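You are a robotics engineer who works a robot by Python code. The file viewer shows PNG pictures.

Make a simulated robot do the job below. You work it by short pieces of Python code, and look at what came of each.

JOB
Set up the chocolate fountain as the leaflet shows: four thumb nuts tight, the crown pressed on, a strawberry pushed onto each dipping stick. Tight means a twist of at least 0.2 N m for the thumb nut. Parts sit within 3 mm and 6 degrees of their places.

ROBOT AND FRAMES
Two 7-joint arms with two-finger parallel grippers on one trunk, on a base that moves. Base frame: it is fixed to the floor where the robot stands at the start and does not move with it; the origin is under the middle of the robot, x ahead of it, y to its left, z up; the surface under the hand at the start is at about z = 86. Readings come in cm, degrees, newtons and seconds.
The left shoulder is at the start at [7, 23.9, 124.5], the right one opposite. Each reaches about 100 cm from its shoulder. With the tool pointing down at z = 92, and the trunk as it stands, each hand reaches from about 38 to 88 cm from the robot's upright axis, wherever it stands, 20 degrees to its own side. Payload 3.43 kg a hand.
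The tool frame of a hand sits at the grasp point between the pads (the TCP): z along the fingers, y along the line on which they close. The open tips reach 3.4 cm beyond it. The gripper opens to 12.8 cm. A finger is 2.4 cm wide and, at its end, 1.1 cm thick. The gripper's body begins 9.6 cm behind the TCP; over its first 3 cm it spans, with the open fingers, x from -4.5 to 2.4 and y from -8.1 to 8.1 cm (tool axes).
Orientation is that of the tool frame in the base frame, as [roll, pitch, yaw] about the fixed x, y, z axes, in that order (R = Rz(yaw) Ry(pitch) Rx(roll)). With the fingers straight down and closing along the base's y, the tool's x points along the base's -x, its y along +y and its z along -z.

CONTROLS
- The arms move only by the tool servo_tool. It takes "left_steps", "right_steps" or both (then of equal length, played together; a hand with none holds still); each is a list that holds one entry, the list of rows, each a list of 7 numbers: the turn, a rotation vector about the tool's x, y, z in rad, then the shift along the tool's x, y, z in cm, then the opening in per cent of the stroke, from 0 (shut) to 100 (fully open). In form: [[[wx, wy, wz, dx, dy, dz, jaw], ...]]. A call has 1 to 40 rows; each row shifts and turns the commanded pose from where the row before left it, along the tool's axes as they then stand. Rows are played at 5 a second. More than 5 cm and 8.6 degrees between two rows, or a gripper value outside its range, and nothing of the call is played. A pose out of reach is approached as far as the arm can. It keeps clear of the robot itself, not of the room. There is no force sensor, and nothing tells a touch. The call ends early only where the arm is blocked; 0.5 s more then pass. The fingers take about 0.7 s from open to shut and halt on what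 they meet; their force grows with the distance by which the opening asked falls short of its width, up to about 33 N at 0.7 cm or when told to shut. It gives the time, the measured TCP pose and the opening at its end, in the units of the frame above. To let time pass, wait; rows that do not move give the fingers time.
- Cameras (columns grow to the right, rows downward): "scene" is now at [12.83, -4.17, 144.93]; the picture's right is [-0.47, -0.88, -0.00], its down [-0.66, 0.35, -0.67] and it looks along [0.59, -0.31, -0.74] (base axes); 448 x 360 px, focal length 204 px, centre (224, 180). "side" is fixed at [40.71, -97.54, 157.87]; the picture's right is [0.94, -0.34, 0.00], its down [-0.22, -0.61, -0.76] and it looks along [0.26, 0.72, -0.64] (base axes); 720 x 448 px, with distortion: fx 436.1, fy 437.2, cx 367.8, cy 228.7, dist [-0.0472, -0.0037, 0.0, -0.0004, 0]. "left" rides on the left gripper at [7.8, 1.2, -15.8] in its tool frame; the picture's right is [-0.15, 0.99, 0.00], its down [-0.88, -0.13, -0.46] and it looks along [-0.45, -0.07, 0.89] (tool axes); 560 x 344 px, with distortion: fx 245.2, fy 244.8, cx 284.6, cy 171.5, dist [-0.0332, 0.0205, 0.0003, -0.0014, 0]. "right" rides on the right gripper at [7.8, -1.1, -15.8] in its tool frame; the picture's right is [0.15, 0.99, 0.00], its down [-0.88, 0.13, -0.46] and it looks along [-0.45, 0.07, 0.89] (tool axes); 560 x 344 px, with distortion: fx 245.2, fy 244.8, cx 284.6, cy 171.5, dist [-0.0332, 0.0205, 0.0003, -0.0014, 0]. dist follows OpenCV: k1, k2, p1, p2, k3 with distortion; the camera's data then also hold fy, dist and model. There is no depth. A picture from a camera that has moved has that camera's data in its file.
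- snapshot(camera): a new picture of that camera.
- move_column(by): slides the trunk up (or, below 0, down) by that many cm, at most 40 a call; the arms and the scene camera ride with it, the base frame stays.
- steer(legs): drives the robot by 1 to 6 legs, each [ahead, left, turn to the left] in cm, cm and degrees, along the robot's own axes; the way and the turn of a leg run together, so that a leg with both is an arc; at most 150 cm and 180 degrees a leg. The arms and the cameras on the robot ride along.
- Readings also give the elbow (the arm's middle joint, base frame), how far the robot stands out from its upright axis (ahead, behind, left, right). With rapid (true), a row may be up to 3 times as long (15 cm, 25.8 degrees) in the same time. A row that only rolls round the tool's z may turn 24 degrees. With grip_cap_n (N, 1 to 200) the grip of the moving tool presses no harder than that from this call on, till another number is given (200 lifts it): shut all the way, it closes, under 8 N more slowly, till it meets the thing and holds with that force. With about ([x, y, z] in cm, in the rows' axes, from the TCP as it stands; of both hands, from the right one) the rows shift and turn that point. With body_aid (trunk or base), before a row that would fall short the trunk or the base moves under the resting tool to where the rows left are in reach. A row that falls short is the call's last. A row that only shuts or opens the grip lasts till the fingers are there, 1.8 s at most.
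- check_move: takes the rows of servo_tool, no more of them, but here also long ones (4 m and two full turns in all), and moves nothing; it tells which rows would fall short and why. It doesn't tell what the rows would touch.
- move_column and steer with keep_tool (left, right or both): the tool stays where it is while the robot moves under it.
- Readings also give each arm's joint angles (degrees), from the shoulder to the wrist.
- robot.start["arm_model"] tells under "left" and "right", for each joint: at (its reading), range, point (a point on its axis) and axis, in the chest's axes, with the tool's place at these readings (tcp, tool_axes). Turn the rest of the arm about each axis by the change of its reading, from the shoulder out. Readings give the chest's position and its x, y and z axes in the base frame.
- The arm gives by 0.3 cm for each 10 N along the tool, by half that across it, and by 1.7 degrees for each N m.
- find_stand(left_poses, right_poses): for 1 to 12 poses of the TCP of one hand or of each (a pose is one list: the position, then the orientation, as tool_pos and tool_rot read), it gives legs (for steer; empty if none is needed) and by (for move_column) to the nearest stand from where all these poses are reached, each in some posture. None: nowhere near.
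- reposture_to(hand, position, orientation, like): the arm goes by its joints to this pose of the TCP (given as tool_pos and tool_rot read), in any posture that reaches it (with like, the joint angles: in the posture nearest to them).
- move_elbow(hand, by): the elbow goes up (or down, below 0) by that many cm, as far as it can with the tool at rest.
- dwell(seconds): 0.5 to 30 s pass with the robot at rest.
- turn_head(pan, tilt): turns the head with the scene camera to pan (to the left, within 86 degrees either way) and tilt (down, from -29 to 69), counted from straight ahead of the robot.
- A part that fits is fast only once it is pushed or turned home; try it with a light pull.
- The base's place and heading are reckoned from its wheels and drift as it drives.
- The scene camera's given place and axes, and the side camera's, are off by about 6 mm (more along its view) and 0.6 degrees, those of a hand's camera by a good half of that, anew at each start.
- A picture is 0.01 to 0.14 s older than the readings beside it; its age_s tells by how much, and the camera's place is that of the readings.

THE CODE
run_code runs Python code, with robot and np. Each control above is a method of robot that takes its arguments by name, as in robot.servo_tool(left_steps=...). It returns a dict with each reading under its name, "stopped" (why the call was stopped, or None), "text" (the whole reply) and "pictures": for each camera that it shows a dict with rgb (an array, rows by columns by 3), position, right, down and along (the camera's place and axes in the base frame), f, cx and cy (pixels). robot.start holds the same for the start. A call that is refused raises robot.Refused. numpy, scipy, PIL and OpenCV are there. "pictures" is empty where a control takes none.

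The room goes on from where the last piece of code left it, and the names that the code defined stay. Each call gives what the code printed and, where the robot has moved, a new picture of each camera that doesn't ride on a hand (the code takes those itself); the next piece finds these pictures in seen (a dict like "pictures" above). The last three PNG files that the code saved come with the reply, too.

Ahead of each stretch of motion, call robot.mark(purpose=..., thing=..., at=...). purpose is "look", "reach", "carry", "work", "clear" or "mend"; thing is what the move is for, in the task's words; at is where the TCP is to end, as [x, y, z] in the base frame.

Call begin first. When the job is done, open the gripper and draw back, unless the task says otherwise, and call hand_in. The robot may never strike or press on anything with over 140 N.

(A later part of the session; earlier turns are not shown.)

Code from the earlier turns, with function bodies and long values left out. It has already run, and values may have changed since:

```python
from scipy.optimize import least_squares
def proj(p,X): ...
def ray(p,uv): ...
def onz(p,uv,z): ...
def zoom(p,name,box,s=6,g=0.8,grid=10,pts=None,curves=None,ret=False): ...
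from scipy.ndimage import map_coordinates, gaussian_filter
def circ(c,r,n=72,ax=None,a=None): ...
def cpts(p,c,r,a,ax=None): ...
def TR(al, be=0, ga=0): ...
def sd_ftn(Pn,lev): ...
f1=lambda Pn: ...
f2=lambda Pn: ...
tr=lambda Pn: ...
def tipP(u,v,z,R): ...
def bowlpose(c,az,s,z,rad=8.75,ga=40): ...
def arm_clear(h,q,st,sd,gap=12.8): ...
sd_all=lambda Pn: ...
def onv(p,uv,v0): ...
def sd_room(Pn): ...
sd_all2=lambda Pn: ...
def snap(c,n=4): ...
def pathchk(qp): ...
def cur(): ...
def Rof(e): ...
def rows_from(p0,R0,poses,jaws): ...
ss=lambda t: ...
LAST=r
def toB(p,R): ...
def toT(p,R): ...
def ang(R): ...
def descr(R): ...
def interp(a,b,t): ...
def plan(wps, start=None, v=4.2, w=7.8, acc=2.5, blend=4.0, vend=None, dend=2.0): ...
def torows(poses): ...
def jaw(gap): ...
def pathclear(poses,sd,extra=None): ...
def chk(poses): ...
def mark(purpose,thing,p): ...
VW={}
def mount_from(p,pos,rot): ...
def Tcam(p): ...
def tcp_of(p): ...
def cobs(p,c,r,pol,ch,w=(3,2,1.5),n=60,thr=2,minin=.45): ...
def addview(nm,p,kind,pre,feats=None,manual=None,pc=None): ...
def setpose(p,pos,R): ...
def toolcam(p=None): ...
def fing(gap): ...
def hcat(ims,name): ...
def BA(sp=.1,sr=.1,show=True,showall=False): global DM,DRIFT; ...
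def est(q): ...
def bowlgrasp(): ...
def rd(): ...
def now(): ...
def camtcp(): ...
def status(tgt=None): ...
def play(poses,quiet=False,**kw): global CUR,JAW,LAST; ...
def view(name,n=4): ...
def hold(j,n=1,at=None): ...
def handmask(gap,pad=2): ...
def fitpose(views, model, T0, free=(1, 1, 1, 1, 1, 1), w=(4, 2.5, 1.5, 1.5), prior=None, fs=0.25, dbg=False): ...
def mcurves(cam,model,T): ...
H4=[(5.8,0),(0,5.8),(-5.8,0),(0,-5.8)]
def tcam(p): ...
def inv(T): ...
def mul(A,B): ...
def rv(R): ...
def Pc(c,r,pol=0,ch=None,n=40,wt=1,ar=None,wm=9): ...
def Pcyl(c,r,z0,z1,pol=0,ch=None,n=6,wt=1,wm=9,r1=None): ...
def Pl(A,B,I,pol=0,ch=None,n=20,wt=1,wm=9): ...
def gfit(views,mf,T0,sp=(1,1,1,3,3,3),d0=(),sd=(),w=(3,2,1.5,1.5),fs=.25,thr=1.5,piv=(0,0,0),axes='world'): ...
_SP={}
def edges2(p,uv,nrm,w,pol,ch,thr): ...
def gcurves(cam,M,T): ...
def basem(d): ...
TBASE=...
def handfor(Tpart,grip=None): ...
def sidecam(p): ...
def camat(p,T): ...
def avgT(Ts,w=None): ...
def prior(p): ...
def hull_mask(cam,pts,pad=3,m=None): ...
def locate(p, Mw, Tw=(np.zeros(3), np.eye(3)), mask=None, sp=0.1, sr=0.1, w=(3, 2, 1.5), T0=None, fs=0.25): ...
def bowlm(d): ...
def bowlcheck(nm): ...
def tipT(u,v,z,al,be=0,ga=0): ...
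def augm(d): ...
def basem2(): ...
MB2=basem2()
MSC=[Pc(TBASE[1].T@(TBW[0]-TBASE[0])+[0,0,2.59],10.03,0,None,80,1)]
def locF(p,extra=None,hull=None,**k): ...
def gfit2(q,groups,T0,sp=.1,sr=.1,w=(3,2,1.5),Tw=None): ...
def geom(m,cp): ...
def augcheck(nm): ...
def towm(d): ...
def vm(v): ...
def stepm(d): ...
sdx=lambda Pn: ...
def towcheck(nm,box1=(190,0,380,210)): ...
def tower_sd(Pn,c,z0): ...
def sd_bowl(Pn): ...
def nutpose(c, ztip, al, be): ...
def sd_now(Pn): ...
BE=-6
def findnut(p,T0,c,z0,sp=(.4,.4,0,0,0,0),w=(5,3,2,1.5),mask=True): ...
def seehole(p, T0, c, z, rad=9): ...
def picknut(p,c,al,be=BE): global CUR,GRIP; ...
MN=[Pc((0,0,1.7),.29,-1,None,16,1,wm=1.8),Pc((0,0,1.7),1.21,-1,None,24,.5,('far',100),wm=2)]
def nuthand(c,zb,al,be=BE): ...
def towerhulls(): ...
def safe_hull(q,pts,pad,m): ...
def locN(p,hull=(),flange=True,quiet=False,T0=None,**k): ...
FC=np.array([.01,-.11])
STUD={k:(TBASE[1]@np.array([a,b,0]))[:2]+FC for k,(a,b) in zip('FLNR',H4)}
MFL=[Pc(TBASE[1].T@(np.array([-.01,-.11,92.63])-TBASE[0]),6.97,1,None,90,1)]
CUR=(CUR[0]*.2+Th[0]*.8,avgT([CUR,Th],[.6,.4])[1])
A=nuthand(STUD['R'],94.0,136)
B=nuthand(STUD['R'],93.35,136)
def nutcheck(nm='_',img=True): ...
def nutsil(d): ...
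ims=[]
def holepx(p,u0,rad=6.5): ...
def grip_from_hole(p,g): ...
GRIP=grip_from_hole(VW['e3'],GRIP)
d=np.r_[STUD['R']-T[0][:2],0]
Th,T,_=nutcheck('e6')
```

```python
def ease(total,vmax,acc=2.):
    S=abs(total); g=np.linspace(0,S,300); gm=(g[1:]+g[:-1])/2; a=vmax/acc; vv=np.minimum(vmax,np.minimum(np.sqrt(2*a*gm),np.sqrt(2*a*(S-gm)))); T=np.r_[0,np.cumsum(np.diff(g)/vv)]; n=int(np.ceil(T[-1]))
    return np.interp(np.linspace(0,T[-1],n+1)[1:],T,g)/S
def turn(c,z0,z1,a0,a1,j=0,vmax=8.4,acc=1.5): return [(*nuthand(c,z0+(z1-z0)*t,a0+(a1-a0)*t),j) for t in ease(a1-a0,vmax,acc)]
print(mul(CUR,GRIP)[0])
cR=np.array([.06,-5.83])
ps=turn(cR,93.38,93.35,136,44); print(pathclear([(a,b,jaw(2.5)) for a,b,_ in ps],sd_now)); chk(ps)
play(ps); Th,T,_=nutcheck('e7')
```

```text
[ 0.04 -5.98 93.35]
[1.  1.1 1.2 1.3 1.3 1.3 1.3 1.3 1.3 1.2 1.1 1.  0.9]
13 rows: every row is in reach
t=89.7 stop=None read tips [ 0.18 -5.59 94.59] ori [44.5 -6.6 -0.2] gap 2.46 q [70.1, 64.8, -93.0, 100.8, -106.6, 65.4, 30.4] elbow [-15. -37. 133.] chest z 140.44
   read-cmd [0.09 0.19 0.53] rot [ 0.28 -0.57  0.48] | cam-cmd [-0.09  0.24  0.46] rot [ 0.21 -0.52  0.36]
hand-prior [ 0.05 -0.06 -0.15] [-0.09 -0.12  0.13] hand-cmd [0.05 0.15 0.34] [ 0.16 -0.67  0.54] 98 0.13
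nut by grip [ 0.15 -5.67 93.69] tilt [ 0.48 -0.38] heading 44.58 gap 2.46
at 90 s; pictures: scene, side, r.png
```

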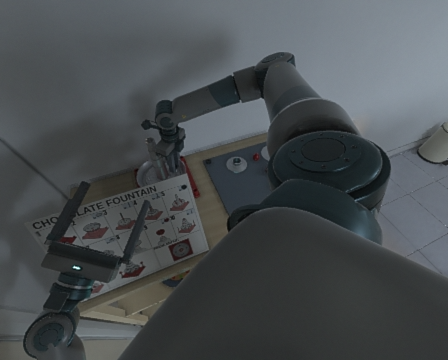

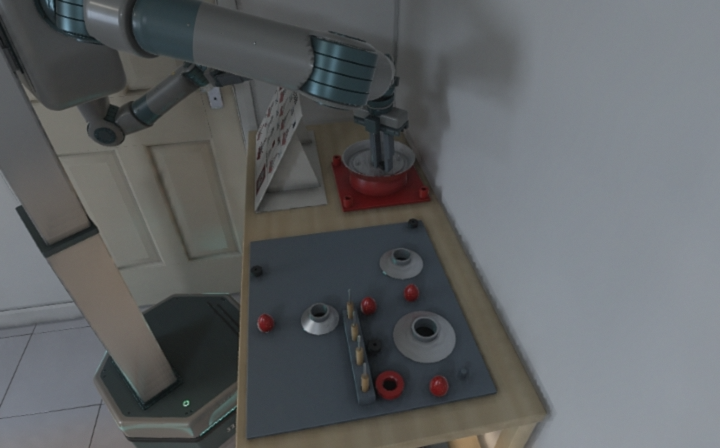

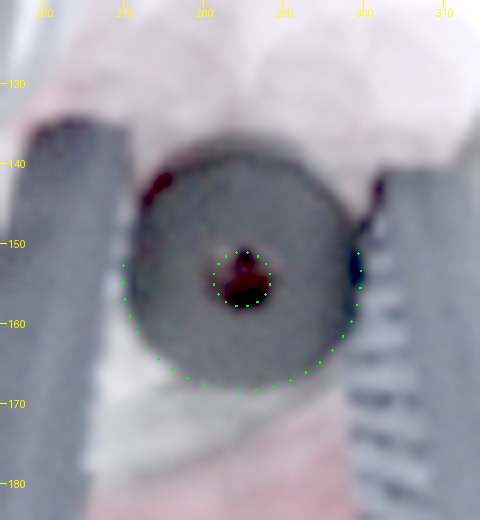

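```python
B=nuthand(cR,94.05,44); play(plan([(*B,0)],v=.3,w=1)); Th,T,_=nutcheck('e8')
p=VW['e8']; q=camat(p,Th)
zoom(q,'s.png',(130,0,480,240),4,grid=20,curves=gcurves(q,MB2+MSC+MFL,TBASE)+[proj(q,circ([*c,z],.3,12)) for z in (92.63,93.6) for c in STUD.values()])
```

```text
t=91.1 stop=None read tips [ 0.25 -5.63 94.9 ] ori [44.3 -6.4 -0.2] gap 2.46 q [70.4, 64.9, -92.8, 101.1, -106.2, 66.2, 30.5] elbow [-14. -37. 133.] chest z 140.45
   read-cmd [0.16 0.16 0.14] rot [ 0.14 -0.43  0.28] | cam-cmd [0.05 0.27 0.2 ] rot [ 0.16 -0.22  0.27]
hand-prior [-0.08 -0.07 -0.16] [-0.05 -0.05  0.04] hand-cmd [0.03 0.14 0.  ] [ 0.1  -0.38  0.31] 106 0.12
nut by grip [ 0.11 -5.68 94.06] tilt [ 0.2  -0.21] heading 44.33 gap 2.46
s.png px = 129.625 + x/4, -0.375 + y/4
at 91 s; pictures: scene, side, r.png, s.png
```

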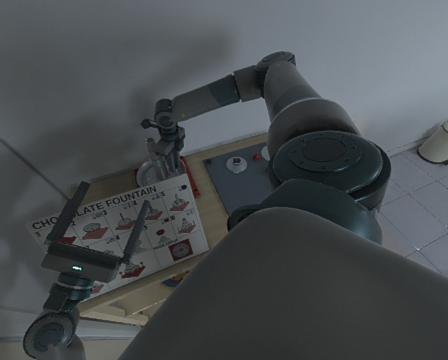

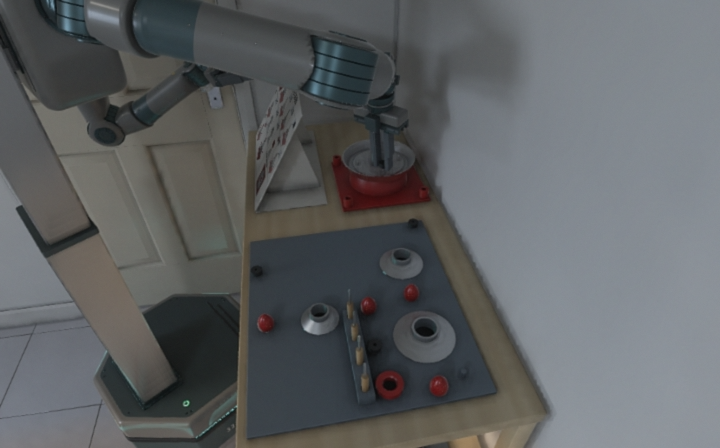

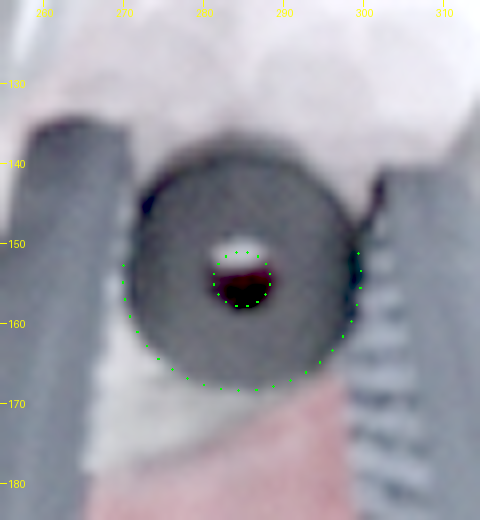

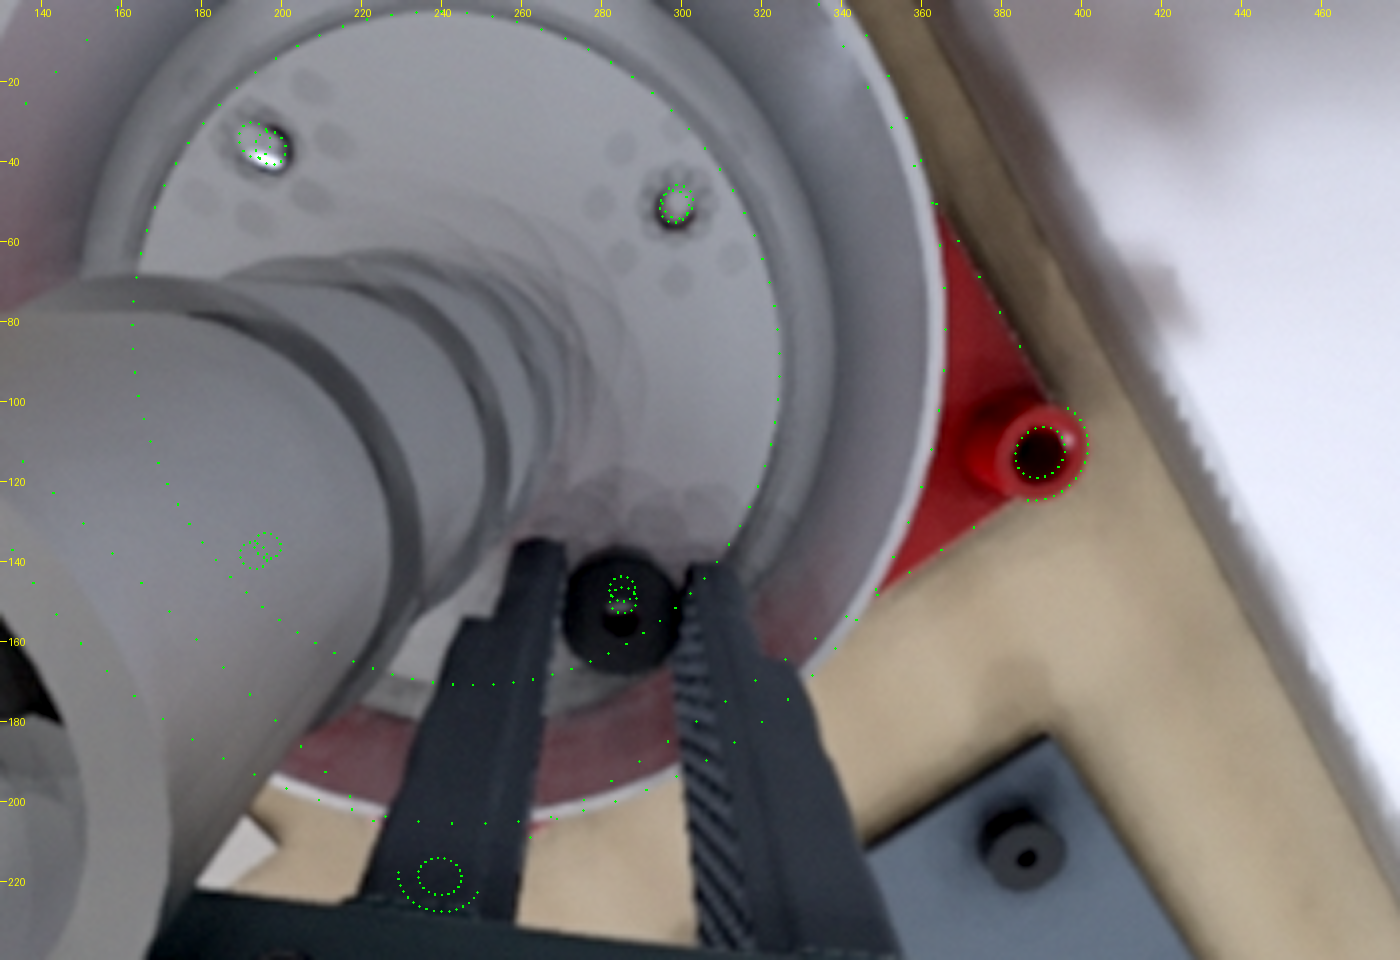

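```python
def nutapproach(c,al,levels=(94.15,93.85),gain=.9,Th=None,tol=.045):
    # steps down to the stud's tip, taking out the measured offset on each step
    global CUR
    for k,z in enumerate(list(levels)+[levels[-1]]*3):
        if Th is None: Th,T,_=nutcheck(img=False)
        T=mul(Th,GRIP); e=np.r_[c-T[0][:2],z-T[0][2]]
        if k>=len(levels) and np.linalg.norm(e[:2])<tol: break
        if k>=len(levels): e[2]=min(e[2],0)-.03
        e[:2]*=gain; play([(CUR[0]+e*[1,1,.6],CUR[1],0),(CUR[0]+e,CUR[1],0)],quiet=True); Th=None
    if Th is None: Th,T,_=nutcheck(img=False)
    return Th
mark('mend','thumb nut',nuthand(STUD['R'],93.5,136)[0])
CUR=(CUR[0]+[.03,.12,0],CUR[1])
play(turn(STUD['R'],94.3,94.55,44,136))
Th=nutapproach(STUD['R'],136)
```

```text
t=94.3 stop=None read tips [ 0.1  -5.82 95.27] ori [135.9  -6.1   0. ] gap 2.46 q [72.9, 63.0, -94.4, 93.1, -93.3, 68.7, -71.0] elbow [-14. -35. 134.] chest z 140.62
   read-cmd [0.08 0.08 0.01] rot [ 0.07  0.07 -0.1 ] | cam-cmd [ 0.03 -0.08  0.13] rot [ 0.07  0.05 -0.15]
hand-prior [ 0.02 -0.05 -0.1 ] [-0.09 -0.08  0.12] hand-cmd [ 0.08 -0.05 -0.03] [-0.01 -0.02 -0.01] 112 0.12
nut by grip [ 0.13 -5.96 94.52] tilt [-0.13 -0.14] heading 135.99 gap 2.46
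hand-prior [-0.04  0.01 -0.03] [-0.07 -0.04  0.17] hand-cmd [ 0.18 -0.02  0.07] [-0.03 -0.04 -0.05] 112 0.12
nut by grip [ 0.16 -5.89 94.25] tilt [-0.14 -0.16] heading 135.95 gap 2.46
hand-prior [ 0.05 -0.07 -0.14] [-0.1  -0.05  0.15] hand-cmd [0.21 0.01 0.01] [-0.07 -0.03  0.01] 110 0.12
nut by grip [ 0.1  -5.88 93.79] tilt [-0.18 -0.15] heading 136.01 gap 2.46
hand-prior [ 0.03  0.   -0.02] [-0.08 -0.02  0.12] hand-cmd [0.12 0.02 0.02] [-0.03 -0.08 -0.05] 108 0.12
nut by grip [-0.03 -5.89 93.77] tilt [-0.14 -0.2 ] heading 135.96 gap 2.46
hand-prior [ 0.02 -0.06 -0.12] [-0.1  -0.03  0.15] hand-cmd [ 0.18 -0.01 -0.01] [-0.09 -0.03 -0.02] 108 0.12
nut by grip [ 0.1  -5.94 93.71] tilt [-0.2  -0.15] heading 135.98 gap 2.46
hand-prior [ 0.01  0.06 -0.05] [-0.08 -0.03  0.15] hand-cmd [ 0.18 -0.05 -0.03] [-0.06 -0.03 -0.02] 103 0.11
nut by grip [ 0.06 -5.95 93.67] tilt [-0.17 -0.15] heading 135.97 gap 2.46
at 98 s; pictures: scene, side
```

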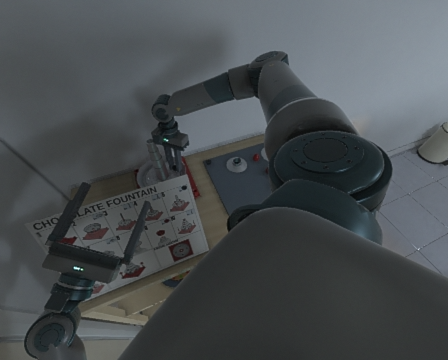

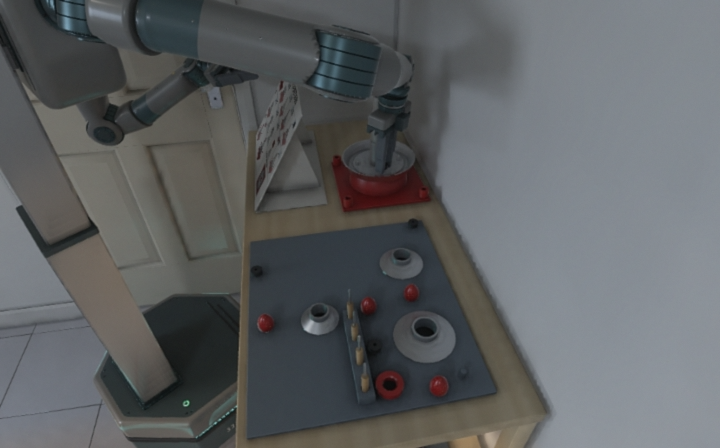

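```python
play([(CUR[0]+[0,.02*t,-.3*t],CUR[1],0) for t in (.33,.66,1)]); Th,T,_=nutcheck('e9')
```

```text
t=98.9 stop=None read tips [ 0.08 -5.89 94.23] ori [135.8  -6.   -0. ] gap 2.46 q [71.8, 62.5, -94.6, 92.4, -94.0, 67.6, -70.9] elbow [-14. -36. 133.] chest z 140.62
   read-cmd [ 0.24 -0.02  0.12] rot [ 0.  -0.  -0.2] | cam-cmd [ 0.22 -0.1   0.2 ] rot [-0.13 -0.1  -0.18]
hand-prior [-0.06  0.02 -0.24] [-0.07 -0.07  0.13] hand-cmd [ 0.17 -0.03 -0.08] [-0.14 -0.12 -0.06] 105 0.11
nut by grip [ 0.05 -5.92 93.32] tilt [-0.25 -0.24] heading 135.94 gap 2.46
at 99 s; pictures: scene, side, r.png
```

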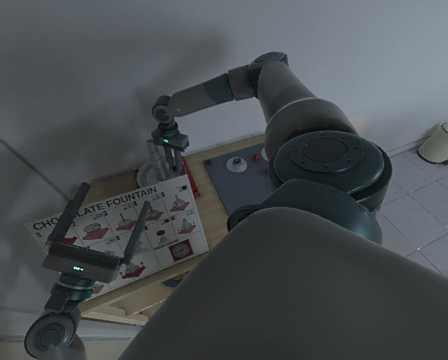

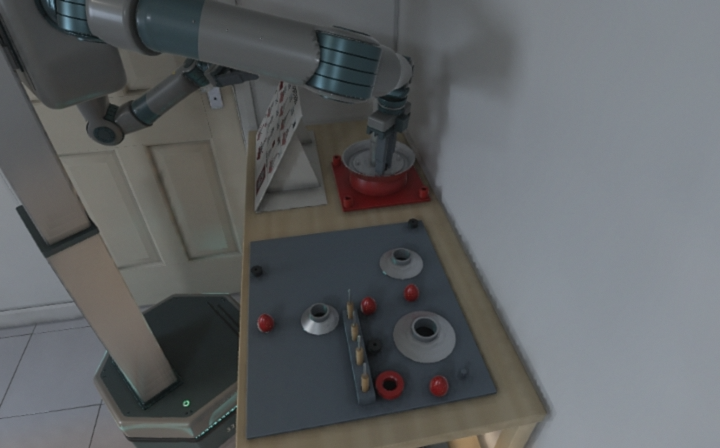

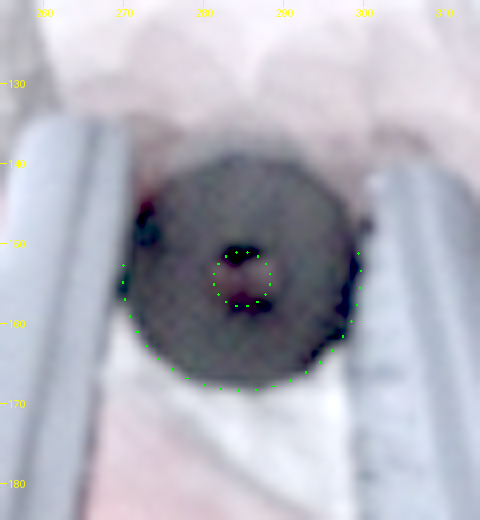

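```python
play([(CUR[0]+[0,0,-.35*t],CUR[1],0) for t in (.33,.66,1)]); Th,T,_=nutcheck('e10')
```

```text
t=99.8 stop=None read tips [-0.05 -5.84 93.82] ori [135.8  -5.9  -0.1] gap 2.46 q [71.6, 62.5, -94.6, 92.3, -94.1, 67.3, -70.9] elbow [-14. -35. 134.] chest z 140.63
   read-cmd [0.1  0.03 0.06] rot [ 0.   -0.14 -0.21] | cam-cmd [ 0.19 -0.21  0.19] rot [ 0.   -0.19 -0.13]
hand-prior [ 0.02  0.07 -0.08] [-0.09 -0.01  0.12] hand-cmd [ 0.17 -0.02  0.05] [-0.08 -0.17 -0.05] 104 0.11
nut by grip [ 0.06 -5.9  93.09] tilt [-0.2  -0.29] heading 135.96 gap 2.46
at 100 s; pictures: scene, side, r.png
```

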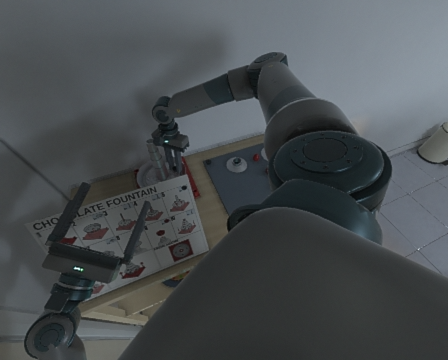

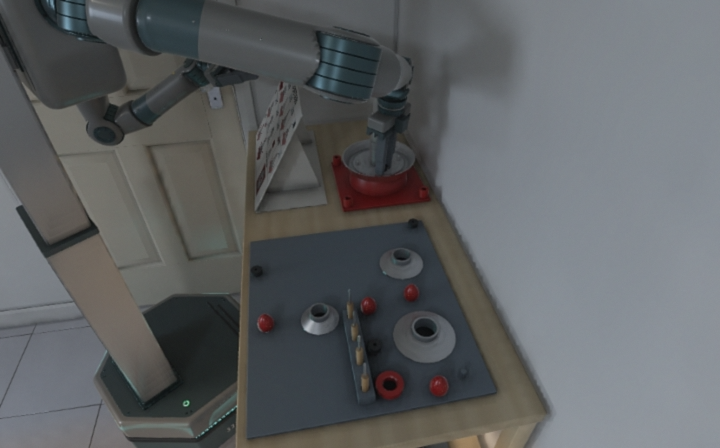

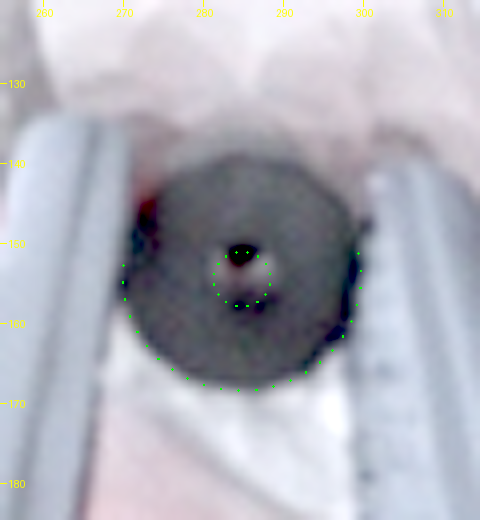

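```python
CUR=(CUR[0]+[.16,-.02,0],CUR[1]); print(mul(CUR,GRIP)[0])
cR=STUD['R']; mark('work','thumb nut',nuthand(cR,92.65,44)[0])
play([(*nuthand(cR,92.92,136),0)]+turn(cR,92.9,92.85,136,44)); Th,T,_=nutcheck('e11')
```

```text
[ 0.04 -5.9  93.04]
t=103.2 stop=None read tips [ 0.03 -5.71 93.73] ori [43.9 -6.1  0.1] gap 2.46 q [69.7, 64.7, -93.5, 100.4, -106.4, 64.9, 30.7] elbow [-15. -37. 133.] chest z 140.37
   read-cmd [-0.03  0.15  0.17] rot [ 0.14 -0.   -0.09] | cam-cmd [-0.11  0.02  0.23] rot [0.08 0.1  0.06]
hand-prior [-0.01 -0.06 -0.15] [-0.08 -0.15  0.13] hand-cmd [-0.08  0.03  0.05] [ 0.03 -0.1   0.12] 86 0.15
nut by grip [-0.02 -5.88 92.9 ] tilt [-0.08 -0.05] heading 44.12 gap 2.46
at 103 s; pictures: scene, side, r.png
```

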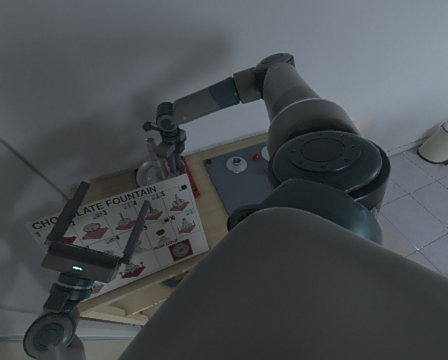

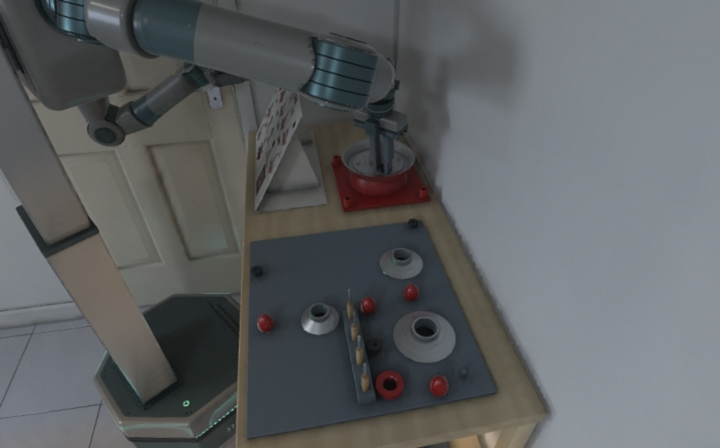

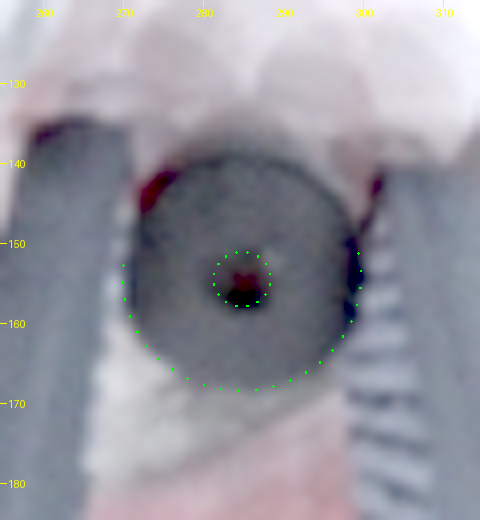

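```python
play([(CUR[0]+[.03*t,0,-.27*t],CUR[1],0) for t in (.5,1)]); Th,T,_=nutcheck('e12')
```

```text
t=103.7 stop=None read tips [ 0.05 -5.91 93.53] ori [44.  -6.   0.1] gap 2.46 q [69.5, 64.6, -93.5, 100.2, -106.5, 64.7, 30.5] elbow [-15. -37. 133.] chest z 140.37
   read-cmd [-0.04 -0.05  0.24] rot [0.07 0.07 0.01] | cam-cmd [-0.11 -0.05  0.13] rot [0.06 0.13 0.03]
hand-prior [-0.01  0.05  0.02] [-0.07 -0.13  0.11] hand-cmd [-0.09 -0.    0.2 ] [-0.01 -0.03  0.13] 89 0.15
nut by grip [-0.   -5.91 92.78] tilt [-0.16 -0.03] heading 44.13 gap 2.46
at 104 s; pictures: scene, side, r.png
```

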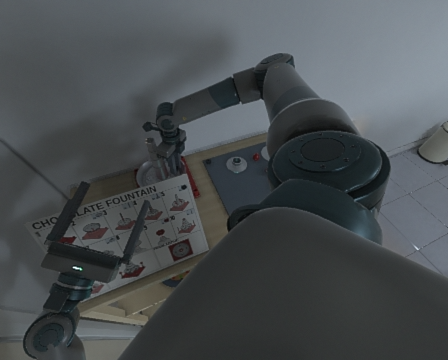

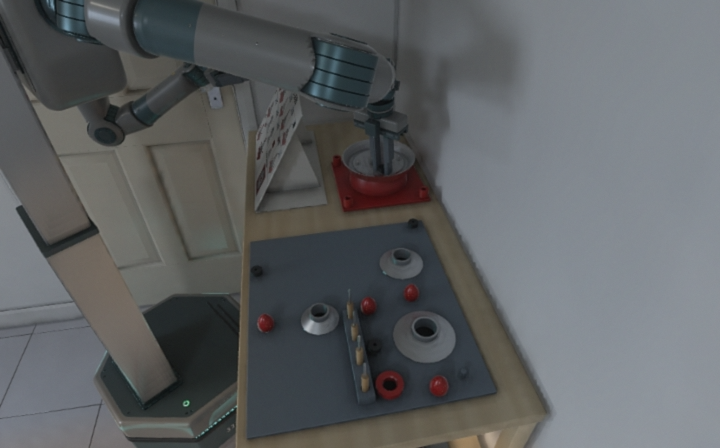

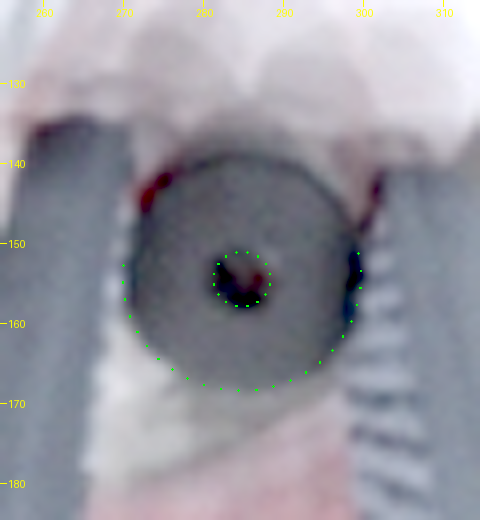

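```python
def polyang(p,T,n=12):
    # turn of the nut's polygon in the picture, from its outline's radius
    q=camat(p,T); Tn=mul(T,GRIP); a=np.radians(np.arange(0,360,3.)); c=Tn[0]+[0,0,1.7]; uv,nr=cpts(q,c,1.22,a); e,ok,gm=edges2(q,uv,nr,2,-1,None,2)
    X_=onz(q,e,c[2]); d=X_[:,:2]-c[:2]; r=np.hypot(*d.T); th=np.arctan2(d[:,1],d[:,0]); h=np.radians(descr(T[1])[0]); far=abs((th-h)%(2*np.pi)-np.pi)<np.radians(68); ok&=far
    A=np.c_[np.ones(len(r)),np.cos(th),np.sin(th),np.cos(n*th),np.sin(n*th)][ok]; x=np.linalg.lstsq(A,r[ok],rcond=None)[0]
    return round(np.degrees(np.arctan2(x[4],x[3]))/n%(360/n),1),round(float(np.hypot(x[3],x[4])),3)
for n_ in (8,10,12,14,16): print(n_,[polyang(VW[k],prior(VW[k]),n_) for k in ('e4','e8','e9','e12')])
def stroke(c,a0,a1,zb,cap=None,press=.15,afrom=None,pic=True):
    kw={} if cap is None else dict(grip_cap_n=cap); jo=jaw(3.1); afrom=a1 if afrom is None else afrom
    play([(*nuthand(c,zb,afrom),jo)]*2+turn(c,zb,zb,afrom,a0,jo),quiet=True)
    play(hold(0,1),quiet=True,**kw); g0=LAST['right_finger_gap']
    play(turn(c,zb-.05,zb-press,a0,a1),quiet=True)
    p=view('_',3); Th=locN(p,quiet=True); T=mul(Th,GRIP)
    print(f"t={LAST['time']} stop={LAST['stopped']} gap {g0}->{p['gap']} hand-cmd {Th[0]-CUR[0]} rot {rv(Th[1]@CUR[1].T)} read yaw lag {rv(prior(p)[1]@CUR[1].T)[2]:.2f} zb {T[0][2]:.2f} poly {polyang(p,Th)} j7 {LAST['right_joint angles'][6]}")
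    return zoom(camat(p,Th),'',(262,125,310,178),7,ret=True,g=.45,grid=0)
ims=[stroke(cR,134,44,92.8,cap=20)]; hcat(ims,'r.png')
```

```text
8 [(np.float64(25.3), 0.004), (np.float64(34.5), 0.027), (np.float64(36.5), 0.013), (np.float64(35.6), 0.012)]
10 [(np.float64(26.4), 0.003), (np.float64(35.7), 0.006), (np.float64(13.7), 0.007), (np.float64(25.8), 0.019)]
12 [(np.float64(28.9), 0.01), (np.float64(27.1), 0.008), (np.float64(28.9), 0.014), (np.float64(29.6), 0.021)]
14 [(np.float64(25.6), 0.007), (np.float64(22.7), 0.004), (np.float64(23.2), 0.004), (np.float64(7.2), 0.008)]
16 [(np.float64(1.0), 0.005), (np.float64(6.0), 0.009), (np.float64(18.6), 0.003), (np.float64(6.7), 0.01)]
t=110.9 stop=None gap 2.47->2.47 hand-cmd [-0.02  0.05  0.17] rot [ 0.06 -0.32  0.29] read yaw lag 0.24 zb 92.82 poly (np.float64(27.7), 0.009) j7 30.3
at 111 s; pictures: scene, side, r.png
```

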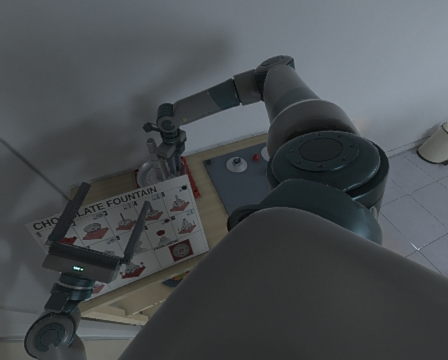

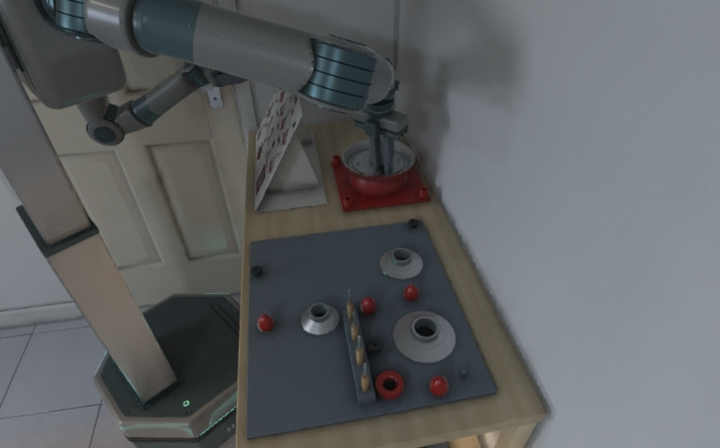

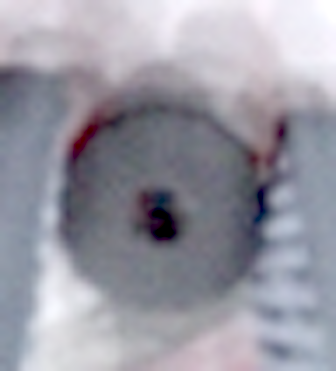

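```python
def stroke(c,a0,a1,zb,cap=None,press=.15,afrom=None):
    kw={} if cap is None else dict(grip_cap_n=cap); jo=jaw(3.1); afrom=a1 if afrom is None else afrom
    play([(*nuthand(c,zb,afrom),jo)]*2+turn(c,zb,zb,afrom,a0,jo),quiet=True)
    play(hold(0,1),quiet=True,**kw); g0=LAST['right_finger_gap']
    play(turn(c,zb-.05,zb-press,a0,a1),quiet=True)
    return report(g0)
def report(g0=None):
    p=view('_',3); Th=locN(p,quiet=True); T=mul(Th,GRIP); lag=rv(Th[1]@CUR[1].T)[2]
    print(f"t={LAST['time']} stop={LAST['stopped']} gap {g0}->{p['gap']} hand-cmd {Th[0]-CUR[0]} rot {rv(Th[1]@CUR[1].T)} read yaw lag {rv(prior(p)[1]@CUR[1].T)[2]:.2f} zb {T[0][2]:.2f} poly {[float(x) for x in polyang(p,Th)]} j7 {LAST['right_joint angles'][6]}")
    report.Th=Th; report.p=p
    return lag,zoom(camat(p,Th),'',(262,125,310,178),7,ret=True,g=.45,grid=0)
ims=[]
for k in range(3):
    lag,im=stroke(cR,134,44,92.78); ims.append(im)
    if lag>.6 or LAST['right_finger_gap']>2.5 or LAST['stopped']: break
hcat(ims,'r.png')
```

```text
t=118.0 stop=None gap 2.47->2.47 hand-cmd [-0.02  0.08  0.11] rot [ 0.01 -0.44 -0.15] read yaw lag -0.20 zb 92.74 poly [1.9, 0.009] j7 31.3
t=125.6 stop=None gap 2.43->2.43 hand-cmd [0.06 0.13 0.12] rot [-0.02 -0.39  0.32] read yaw lag 0.14 zb 92.75 poly [11.4, 0.013] j7 30.8
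t=133.6 stop=None gap 2.46->2.46 hand-cmd [0.08 0.14 0.14] rot [ 0.09 -0.41 -0.05] read yaw lag -0.22 zb 92.78 poly [19.4, 0.005] j7 31.1
at 134 s; pictures: scene, side, r.png
```

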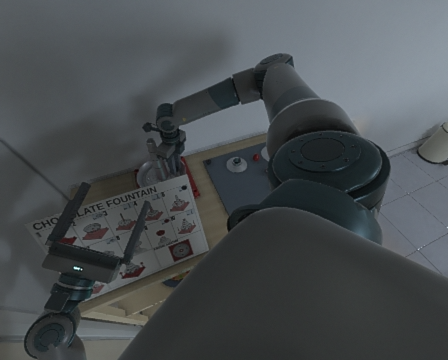

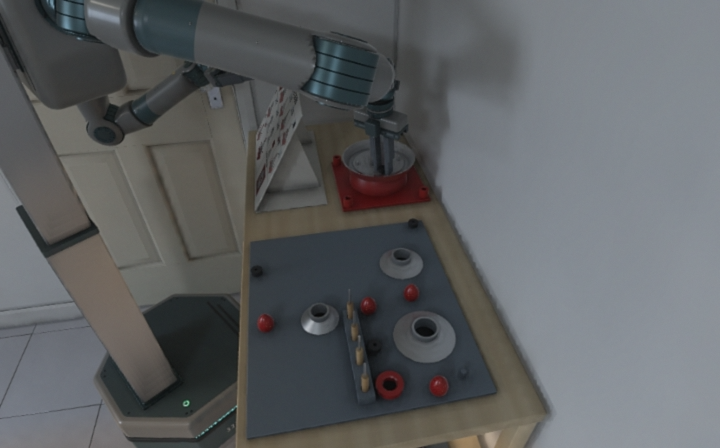

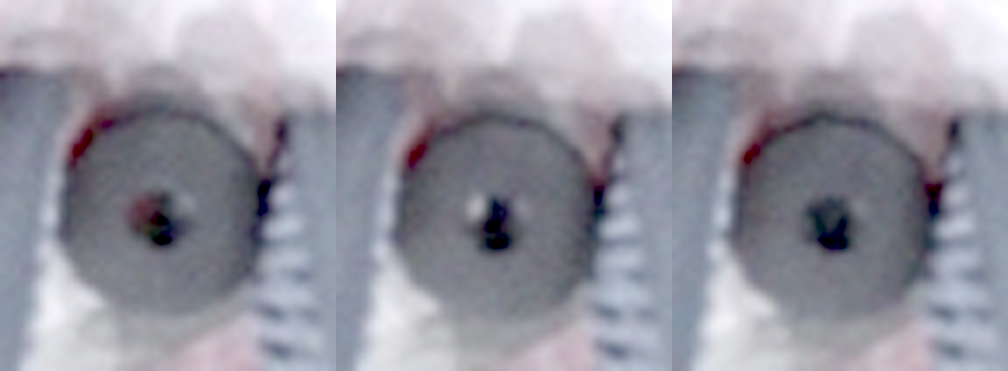

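```python
play([(CUR[0]+[0,0,.5*t],CUR[1],0) for t in (.4,.8,1)],quiet=True); lag,im=report(); im.save('r.png')
```

```text
t=134.7 stop=None gap None->2.46 hand-cmd [ 0.09  0.14 -0.35] rot [ 0.15 -0.32 -0.15] read yaw lag -0.27 zb 92.79 poly [2.0, 0.011] j7 31.3
at 135 s; pictures: scene, side, r.png
```

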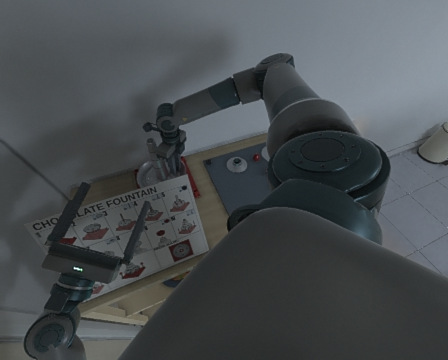

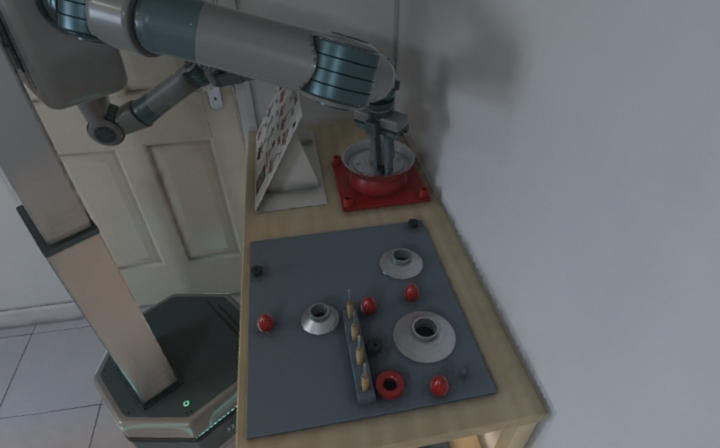

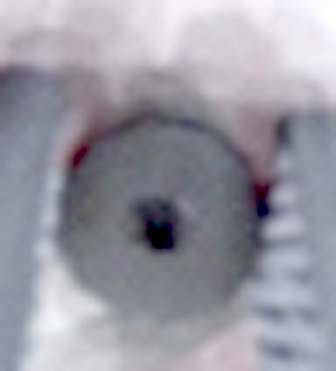

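```python
def poly2(p,n=12,show=False):
    tc=tcam(p); c=GRIP[0]+GRIP[1]@[0,0,1.7]; Rn=TR(0,BE).T   # level axes, x toward the camera
    a=np.radians(np.arange(180-72,180+72.1,2.)); c0=np.zeros(2); r0=1.22
    for w in (4,2.5,1.5):
        L=np.c_[c0[0]+r0*np.cos(a),c0[1]+r0*np.sin(a),0*a]; uv=proj(tc,L@Rn.T+c); ctr=proj(tc,Rn@np.r_[c0,0]+c); nr=uv-ctr; nr/=np.linalg.norm(nr,axis=1,keepdims=True)
        e,ok,gm=edges2(tc,uv,nr,w,-1,[0,.5,.5],3); ok&=gm>.3*np.median(gm)
        # half-level crossing for a finer edge
        sp=_SP[id(p['rgb'])][1]; t=np.arange(-2.5,2.51,.25); S=e[:,None]+t[None,:,None]*nr[:,None]
        v=sum(map_coordinates(sp[k],[S[...,1],S[...,0]],order=3,prefilter=False,mode='nearest') for k in (1,2))/2; v=(np.clip(v,1,255)/255)**2.2
        lo,hi=v[:,:2].mean(1),v[:,-2:].mean(1); f=np.clip((v-lo[:,None])/(hi-lo+1e-6)[:,None],0,1); e2=e+nr*(2.5-np.trapezoid(f,t,axis=1))[:,None]
        rr=ray(tc,e2); nz=Rn[:,2]; X_=(tc['position']+rr*(((c-tc['position'])@nz)/(rr@nz))[:,None]-c)@Rn; d=X_[:,:2]-c0; r=np.hypot(*d.T); th=np.arctan2(d[:,1],d[:,0])
        A=np.c_[np.ones(len(r)),np.cos(th),np.sin(th),np.cos(n*th),np.sin(n*th)]
        if w==1.5: A=np.c_[A,np.cos(2*th),np.sin(2*th)]
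        x=least_squares(lambda x:(A@x-r)[ok],np.r_[1.22,np.zeros(A.shape[1]-1)],loss='cauchy',f_scale=.012).x
        if w>1.5: c0=c0+np.clip(x[1:3],-.3,.3); r0=np.clip(x[0],1.15,1.3)
    return round(float(np.degrees(np.arctan2(x[4],x[3]))/n%(360/n)),1),round(float(np.hypot(x[3],x[4])),3),round(float(np.median(abs(A@x-r)[ok])),3)
for k in ('e3','e4','e5','e6','e7','e8','e9','e10','e11','e12','_'): print(k,poly2(VW[k]))
p=view('_',12); print(poly2(p)); zoom(p,'r.png',(264,130,306,178),18,g=.6)
```

```text
e3 (10.4, 0.016, 0.01)
e4 (10.2, 0.008, 0.007)
e5 (11.8, 0.024, 0.007)
e6 (12.3, 0.026, 0.006)
e7 (13.0, 0.022, 0.007)
e8 (12.9, 0.031, 0.012)
e9 (13.3, 0.024, 0.009)
e10 (11.3, 0.025, 0.008)
e11 (12.7, 0.018, 0.012)
e12 (13.8, 0.021, 0.008)
_ (18.9, 0.027, 0.005)
(18.6, 0.024, 0.006)
r.png px = 263.528 + x/18, 129.528 + y/18
at 135 s; pictures: r.png
```

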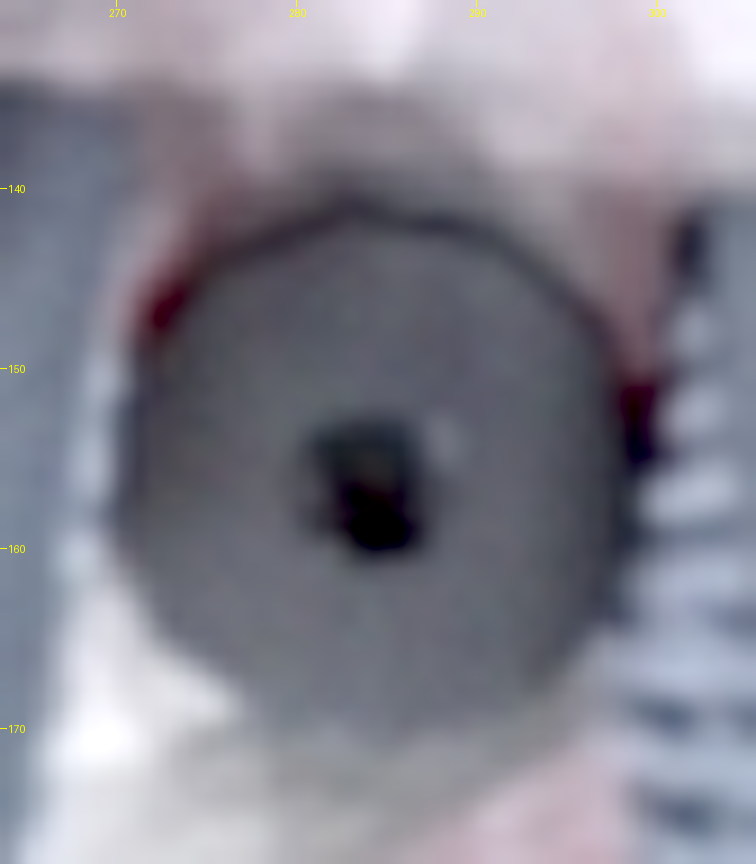

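```python
def stroke(c,a0,a1,zb,cap=None,press=.1,afrom=None):
    global CUR
    kw={} if cap is None else dict(grip_cap_n=cap); jo=jaw(3.1); afrom=descr(CUR[1])[0] if afrom is None else afrom; afrom=a1+((afrom-a1+180)%360-180)
    play([(*nuthand(c,zb,afrom),jo)]*2+turn(c,zb,zb,afrom,a0,jo),quiet=True)
    play(hold(0,1),quiet=True,**kw); g0=LAST['right_finger_gap']; p0=view('s0',4); ph0=poly2(p0); Th0=locN(p0,quiet=True); e0=Th0[0]-CUR[0]
    play(turn(c,zb,zb-press,a0,a1),quiet=True)
    p=view('s1',4); Th=locN(p,quiet=True); ph1=poly2(p); lag=rv(Th[1]@CUR[1].T)[2]; slip=(ph1[0]-ph0[0]+15)%30-15; e1=Th[0]-CUR[0]
    print(f"t={LAST['time']} stop={LAST['stopped']} gap {g0}->{p['gap']} err {e0}->{e1} dz {Th[0][2]-Th0[0][2]:.2f} lag {lag:.2f} phase {ph0}->{ph1} slip {slip:.1f}")
    CUR=(CUR[0]+np.r_[.35*(e0+e1)[:2],0],CUR[1]); stroke.Th=Th
    return lag,slip,[zoom(x,'',(262,128,308,178),7,ret=True,g=.5,grid=0) for x in (p0,p)]
CUR=(CUR[0]+[.06,.1,0],CUR[1])
lag,slip,ims=stroke(cR,131,49,92.78); hcat(ims,'r.png')
```

```text
t=141.6 stop=None gap 2.48->2.47 err [-0.05  0.1   0.05]->[0.   0.1  0.13] dz -0.02 lag 0.49 phase (14.5, 0.031, 0.009)->(15.5, 0.027, 0.011) slip 1.0
at 142 s; pictures: scene, side, r.png
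```

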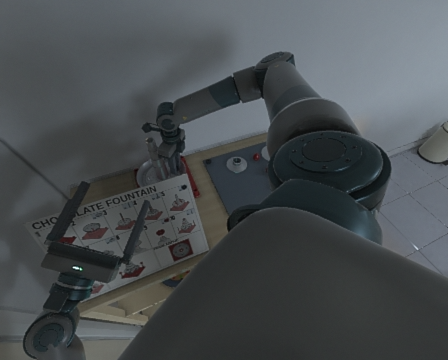

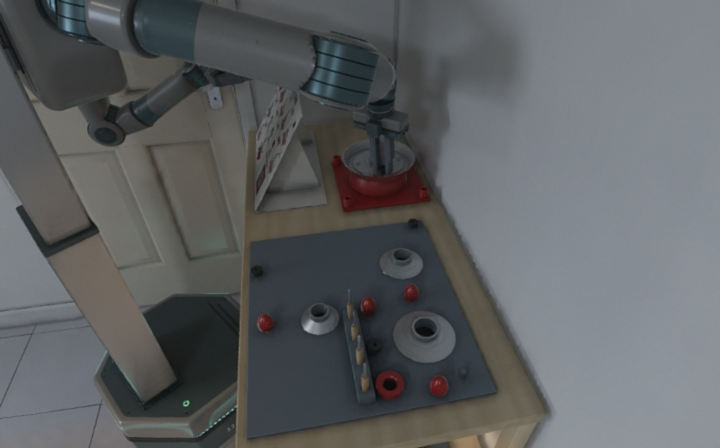

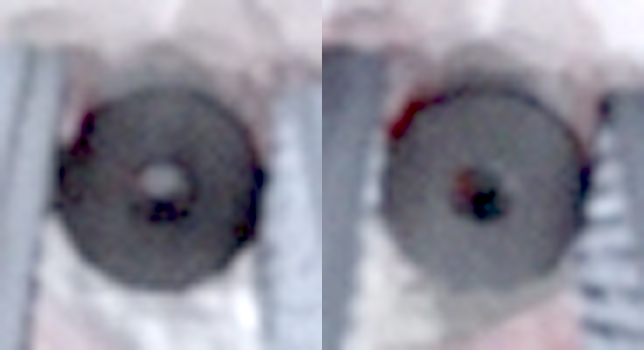

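```python
allim=[]
for k in range(3):
    lag,slip,ims=stroke(cR,131,49,92.78); allim+=ims
    if lag>.75 or abs(slip)>4 or LAST['right_finger_gap']>2.52 or LAST['stopped']: break
hcat(allim,'r.png')
```

```text
t=148.7 stop=None gap 2.51->2.51 err [-0.04  0.09  0.04]->[-0.02  0.07  0.12] dz -0.02 lag 0.08 phase (26.4, 0.005, 0.009)->(27.0, 0.009, 0.011) slip 0.6
t=155.4 stop=None gap 2.52->2.52 err [-0.08  0.13  0.1 ]->[0.01 0.11 0.17] dz -0.02 lag 0.20 phase (6.5, 0.018, 0.01)->(9.7, 0.029, 0.006) slip 3.2
t=162.4 stop=None gap 2.46->2.47 err [0.01 0.02 0.06]->[-0.1   0.    0.13] dz -0.03 lag 0.01 phase (10.1, 0.036, 0.009)->(11.7, 0.03, 0.013) slip 1.6
at 162 s; pictures: scene, side, r.png
```

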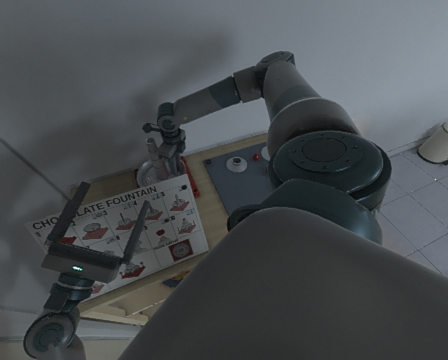

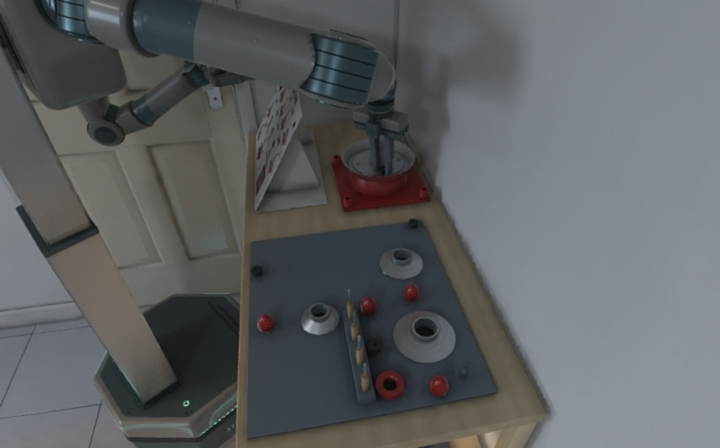

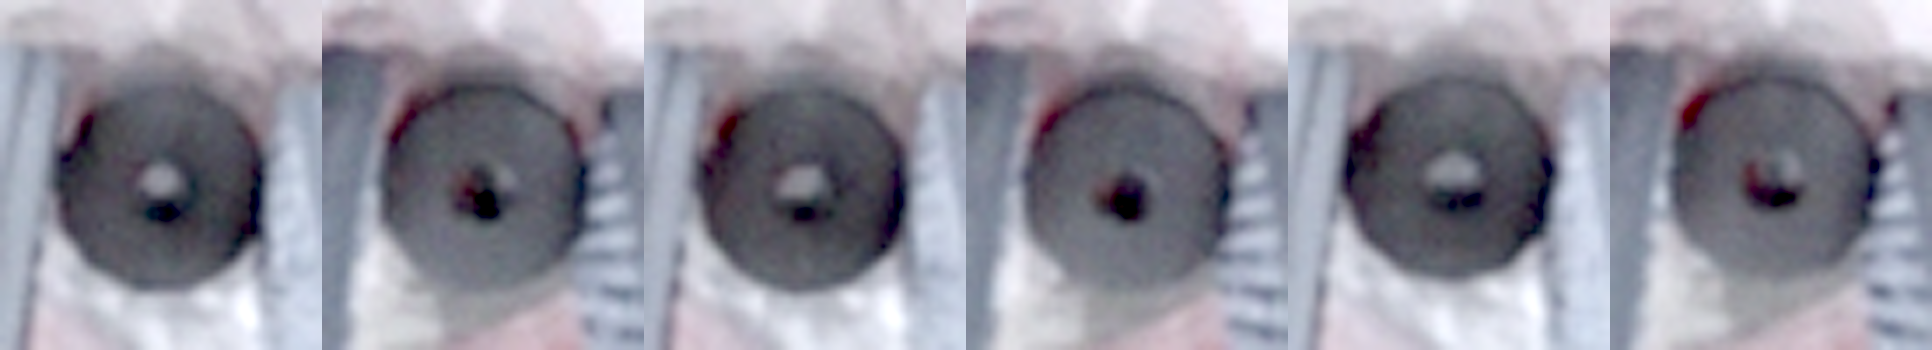

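```python
allim=[]
for k in range(4):
    lag,slip,ims=stroke(cR,135,44,92.72); allim+=ims
    if lag>.7 or abs(slip)>4 or abs(VW['s0']['gap']-VW['s1']['gap'])>.025 or LAST['stopped']: break
hcat(allim[-4:],'r.png')
```

```text
t=169.9 stop=None gap 2.43->2.45 err [0.03 0.02 0.1 ]->[-0.06 -0.    0.19] dz -0.01 lag -0.03 phase (12.7, 0.033, 0.008)->(18.0, 0.026, 0.007) slip 5.3
at 170 s; pictures: scene, side, r.png
```

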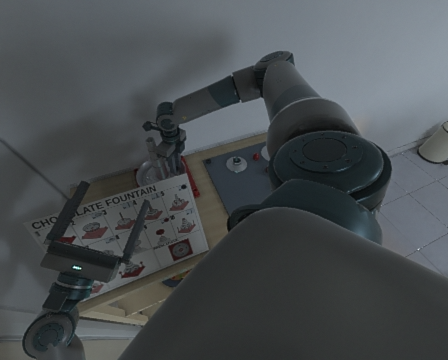

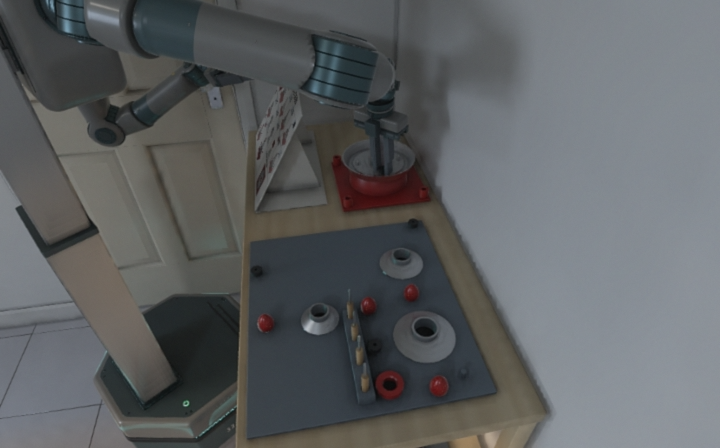

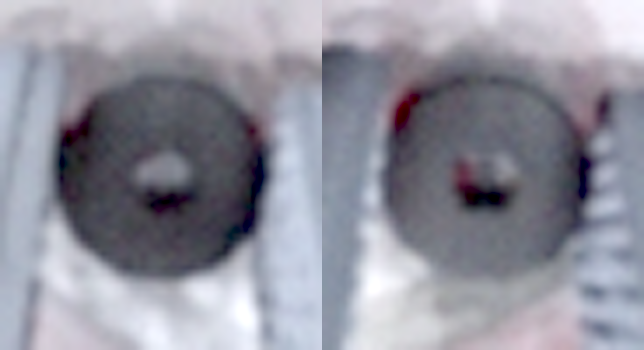

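```python
lag,slip,ims=stroke(cR,128,52,92.72); hcat(ims,'r.png')
```

```text
t=176.6 stop=None gap 2.49->2.49 err [ 0.06 -0.01  0.13]->[-0.09 -0.04  0.22] dz -0.01 lag -0.03 phase (16.3, 0.024, 0.012)->(25.6, 0.011, 0.015) slip 9.3
at 177 s; pictures: scene, side, r.png
```

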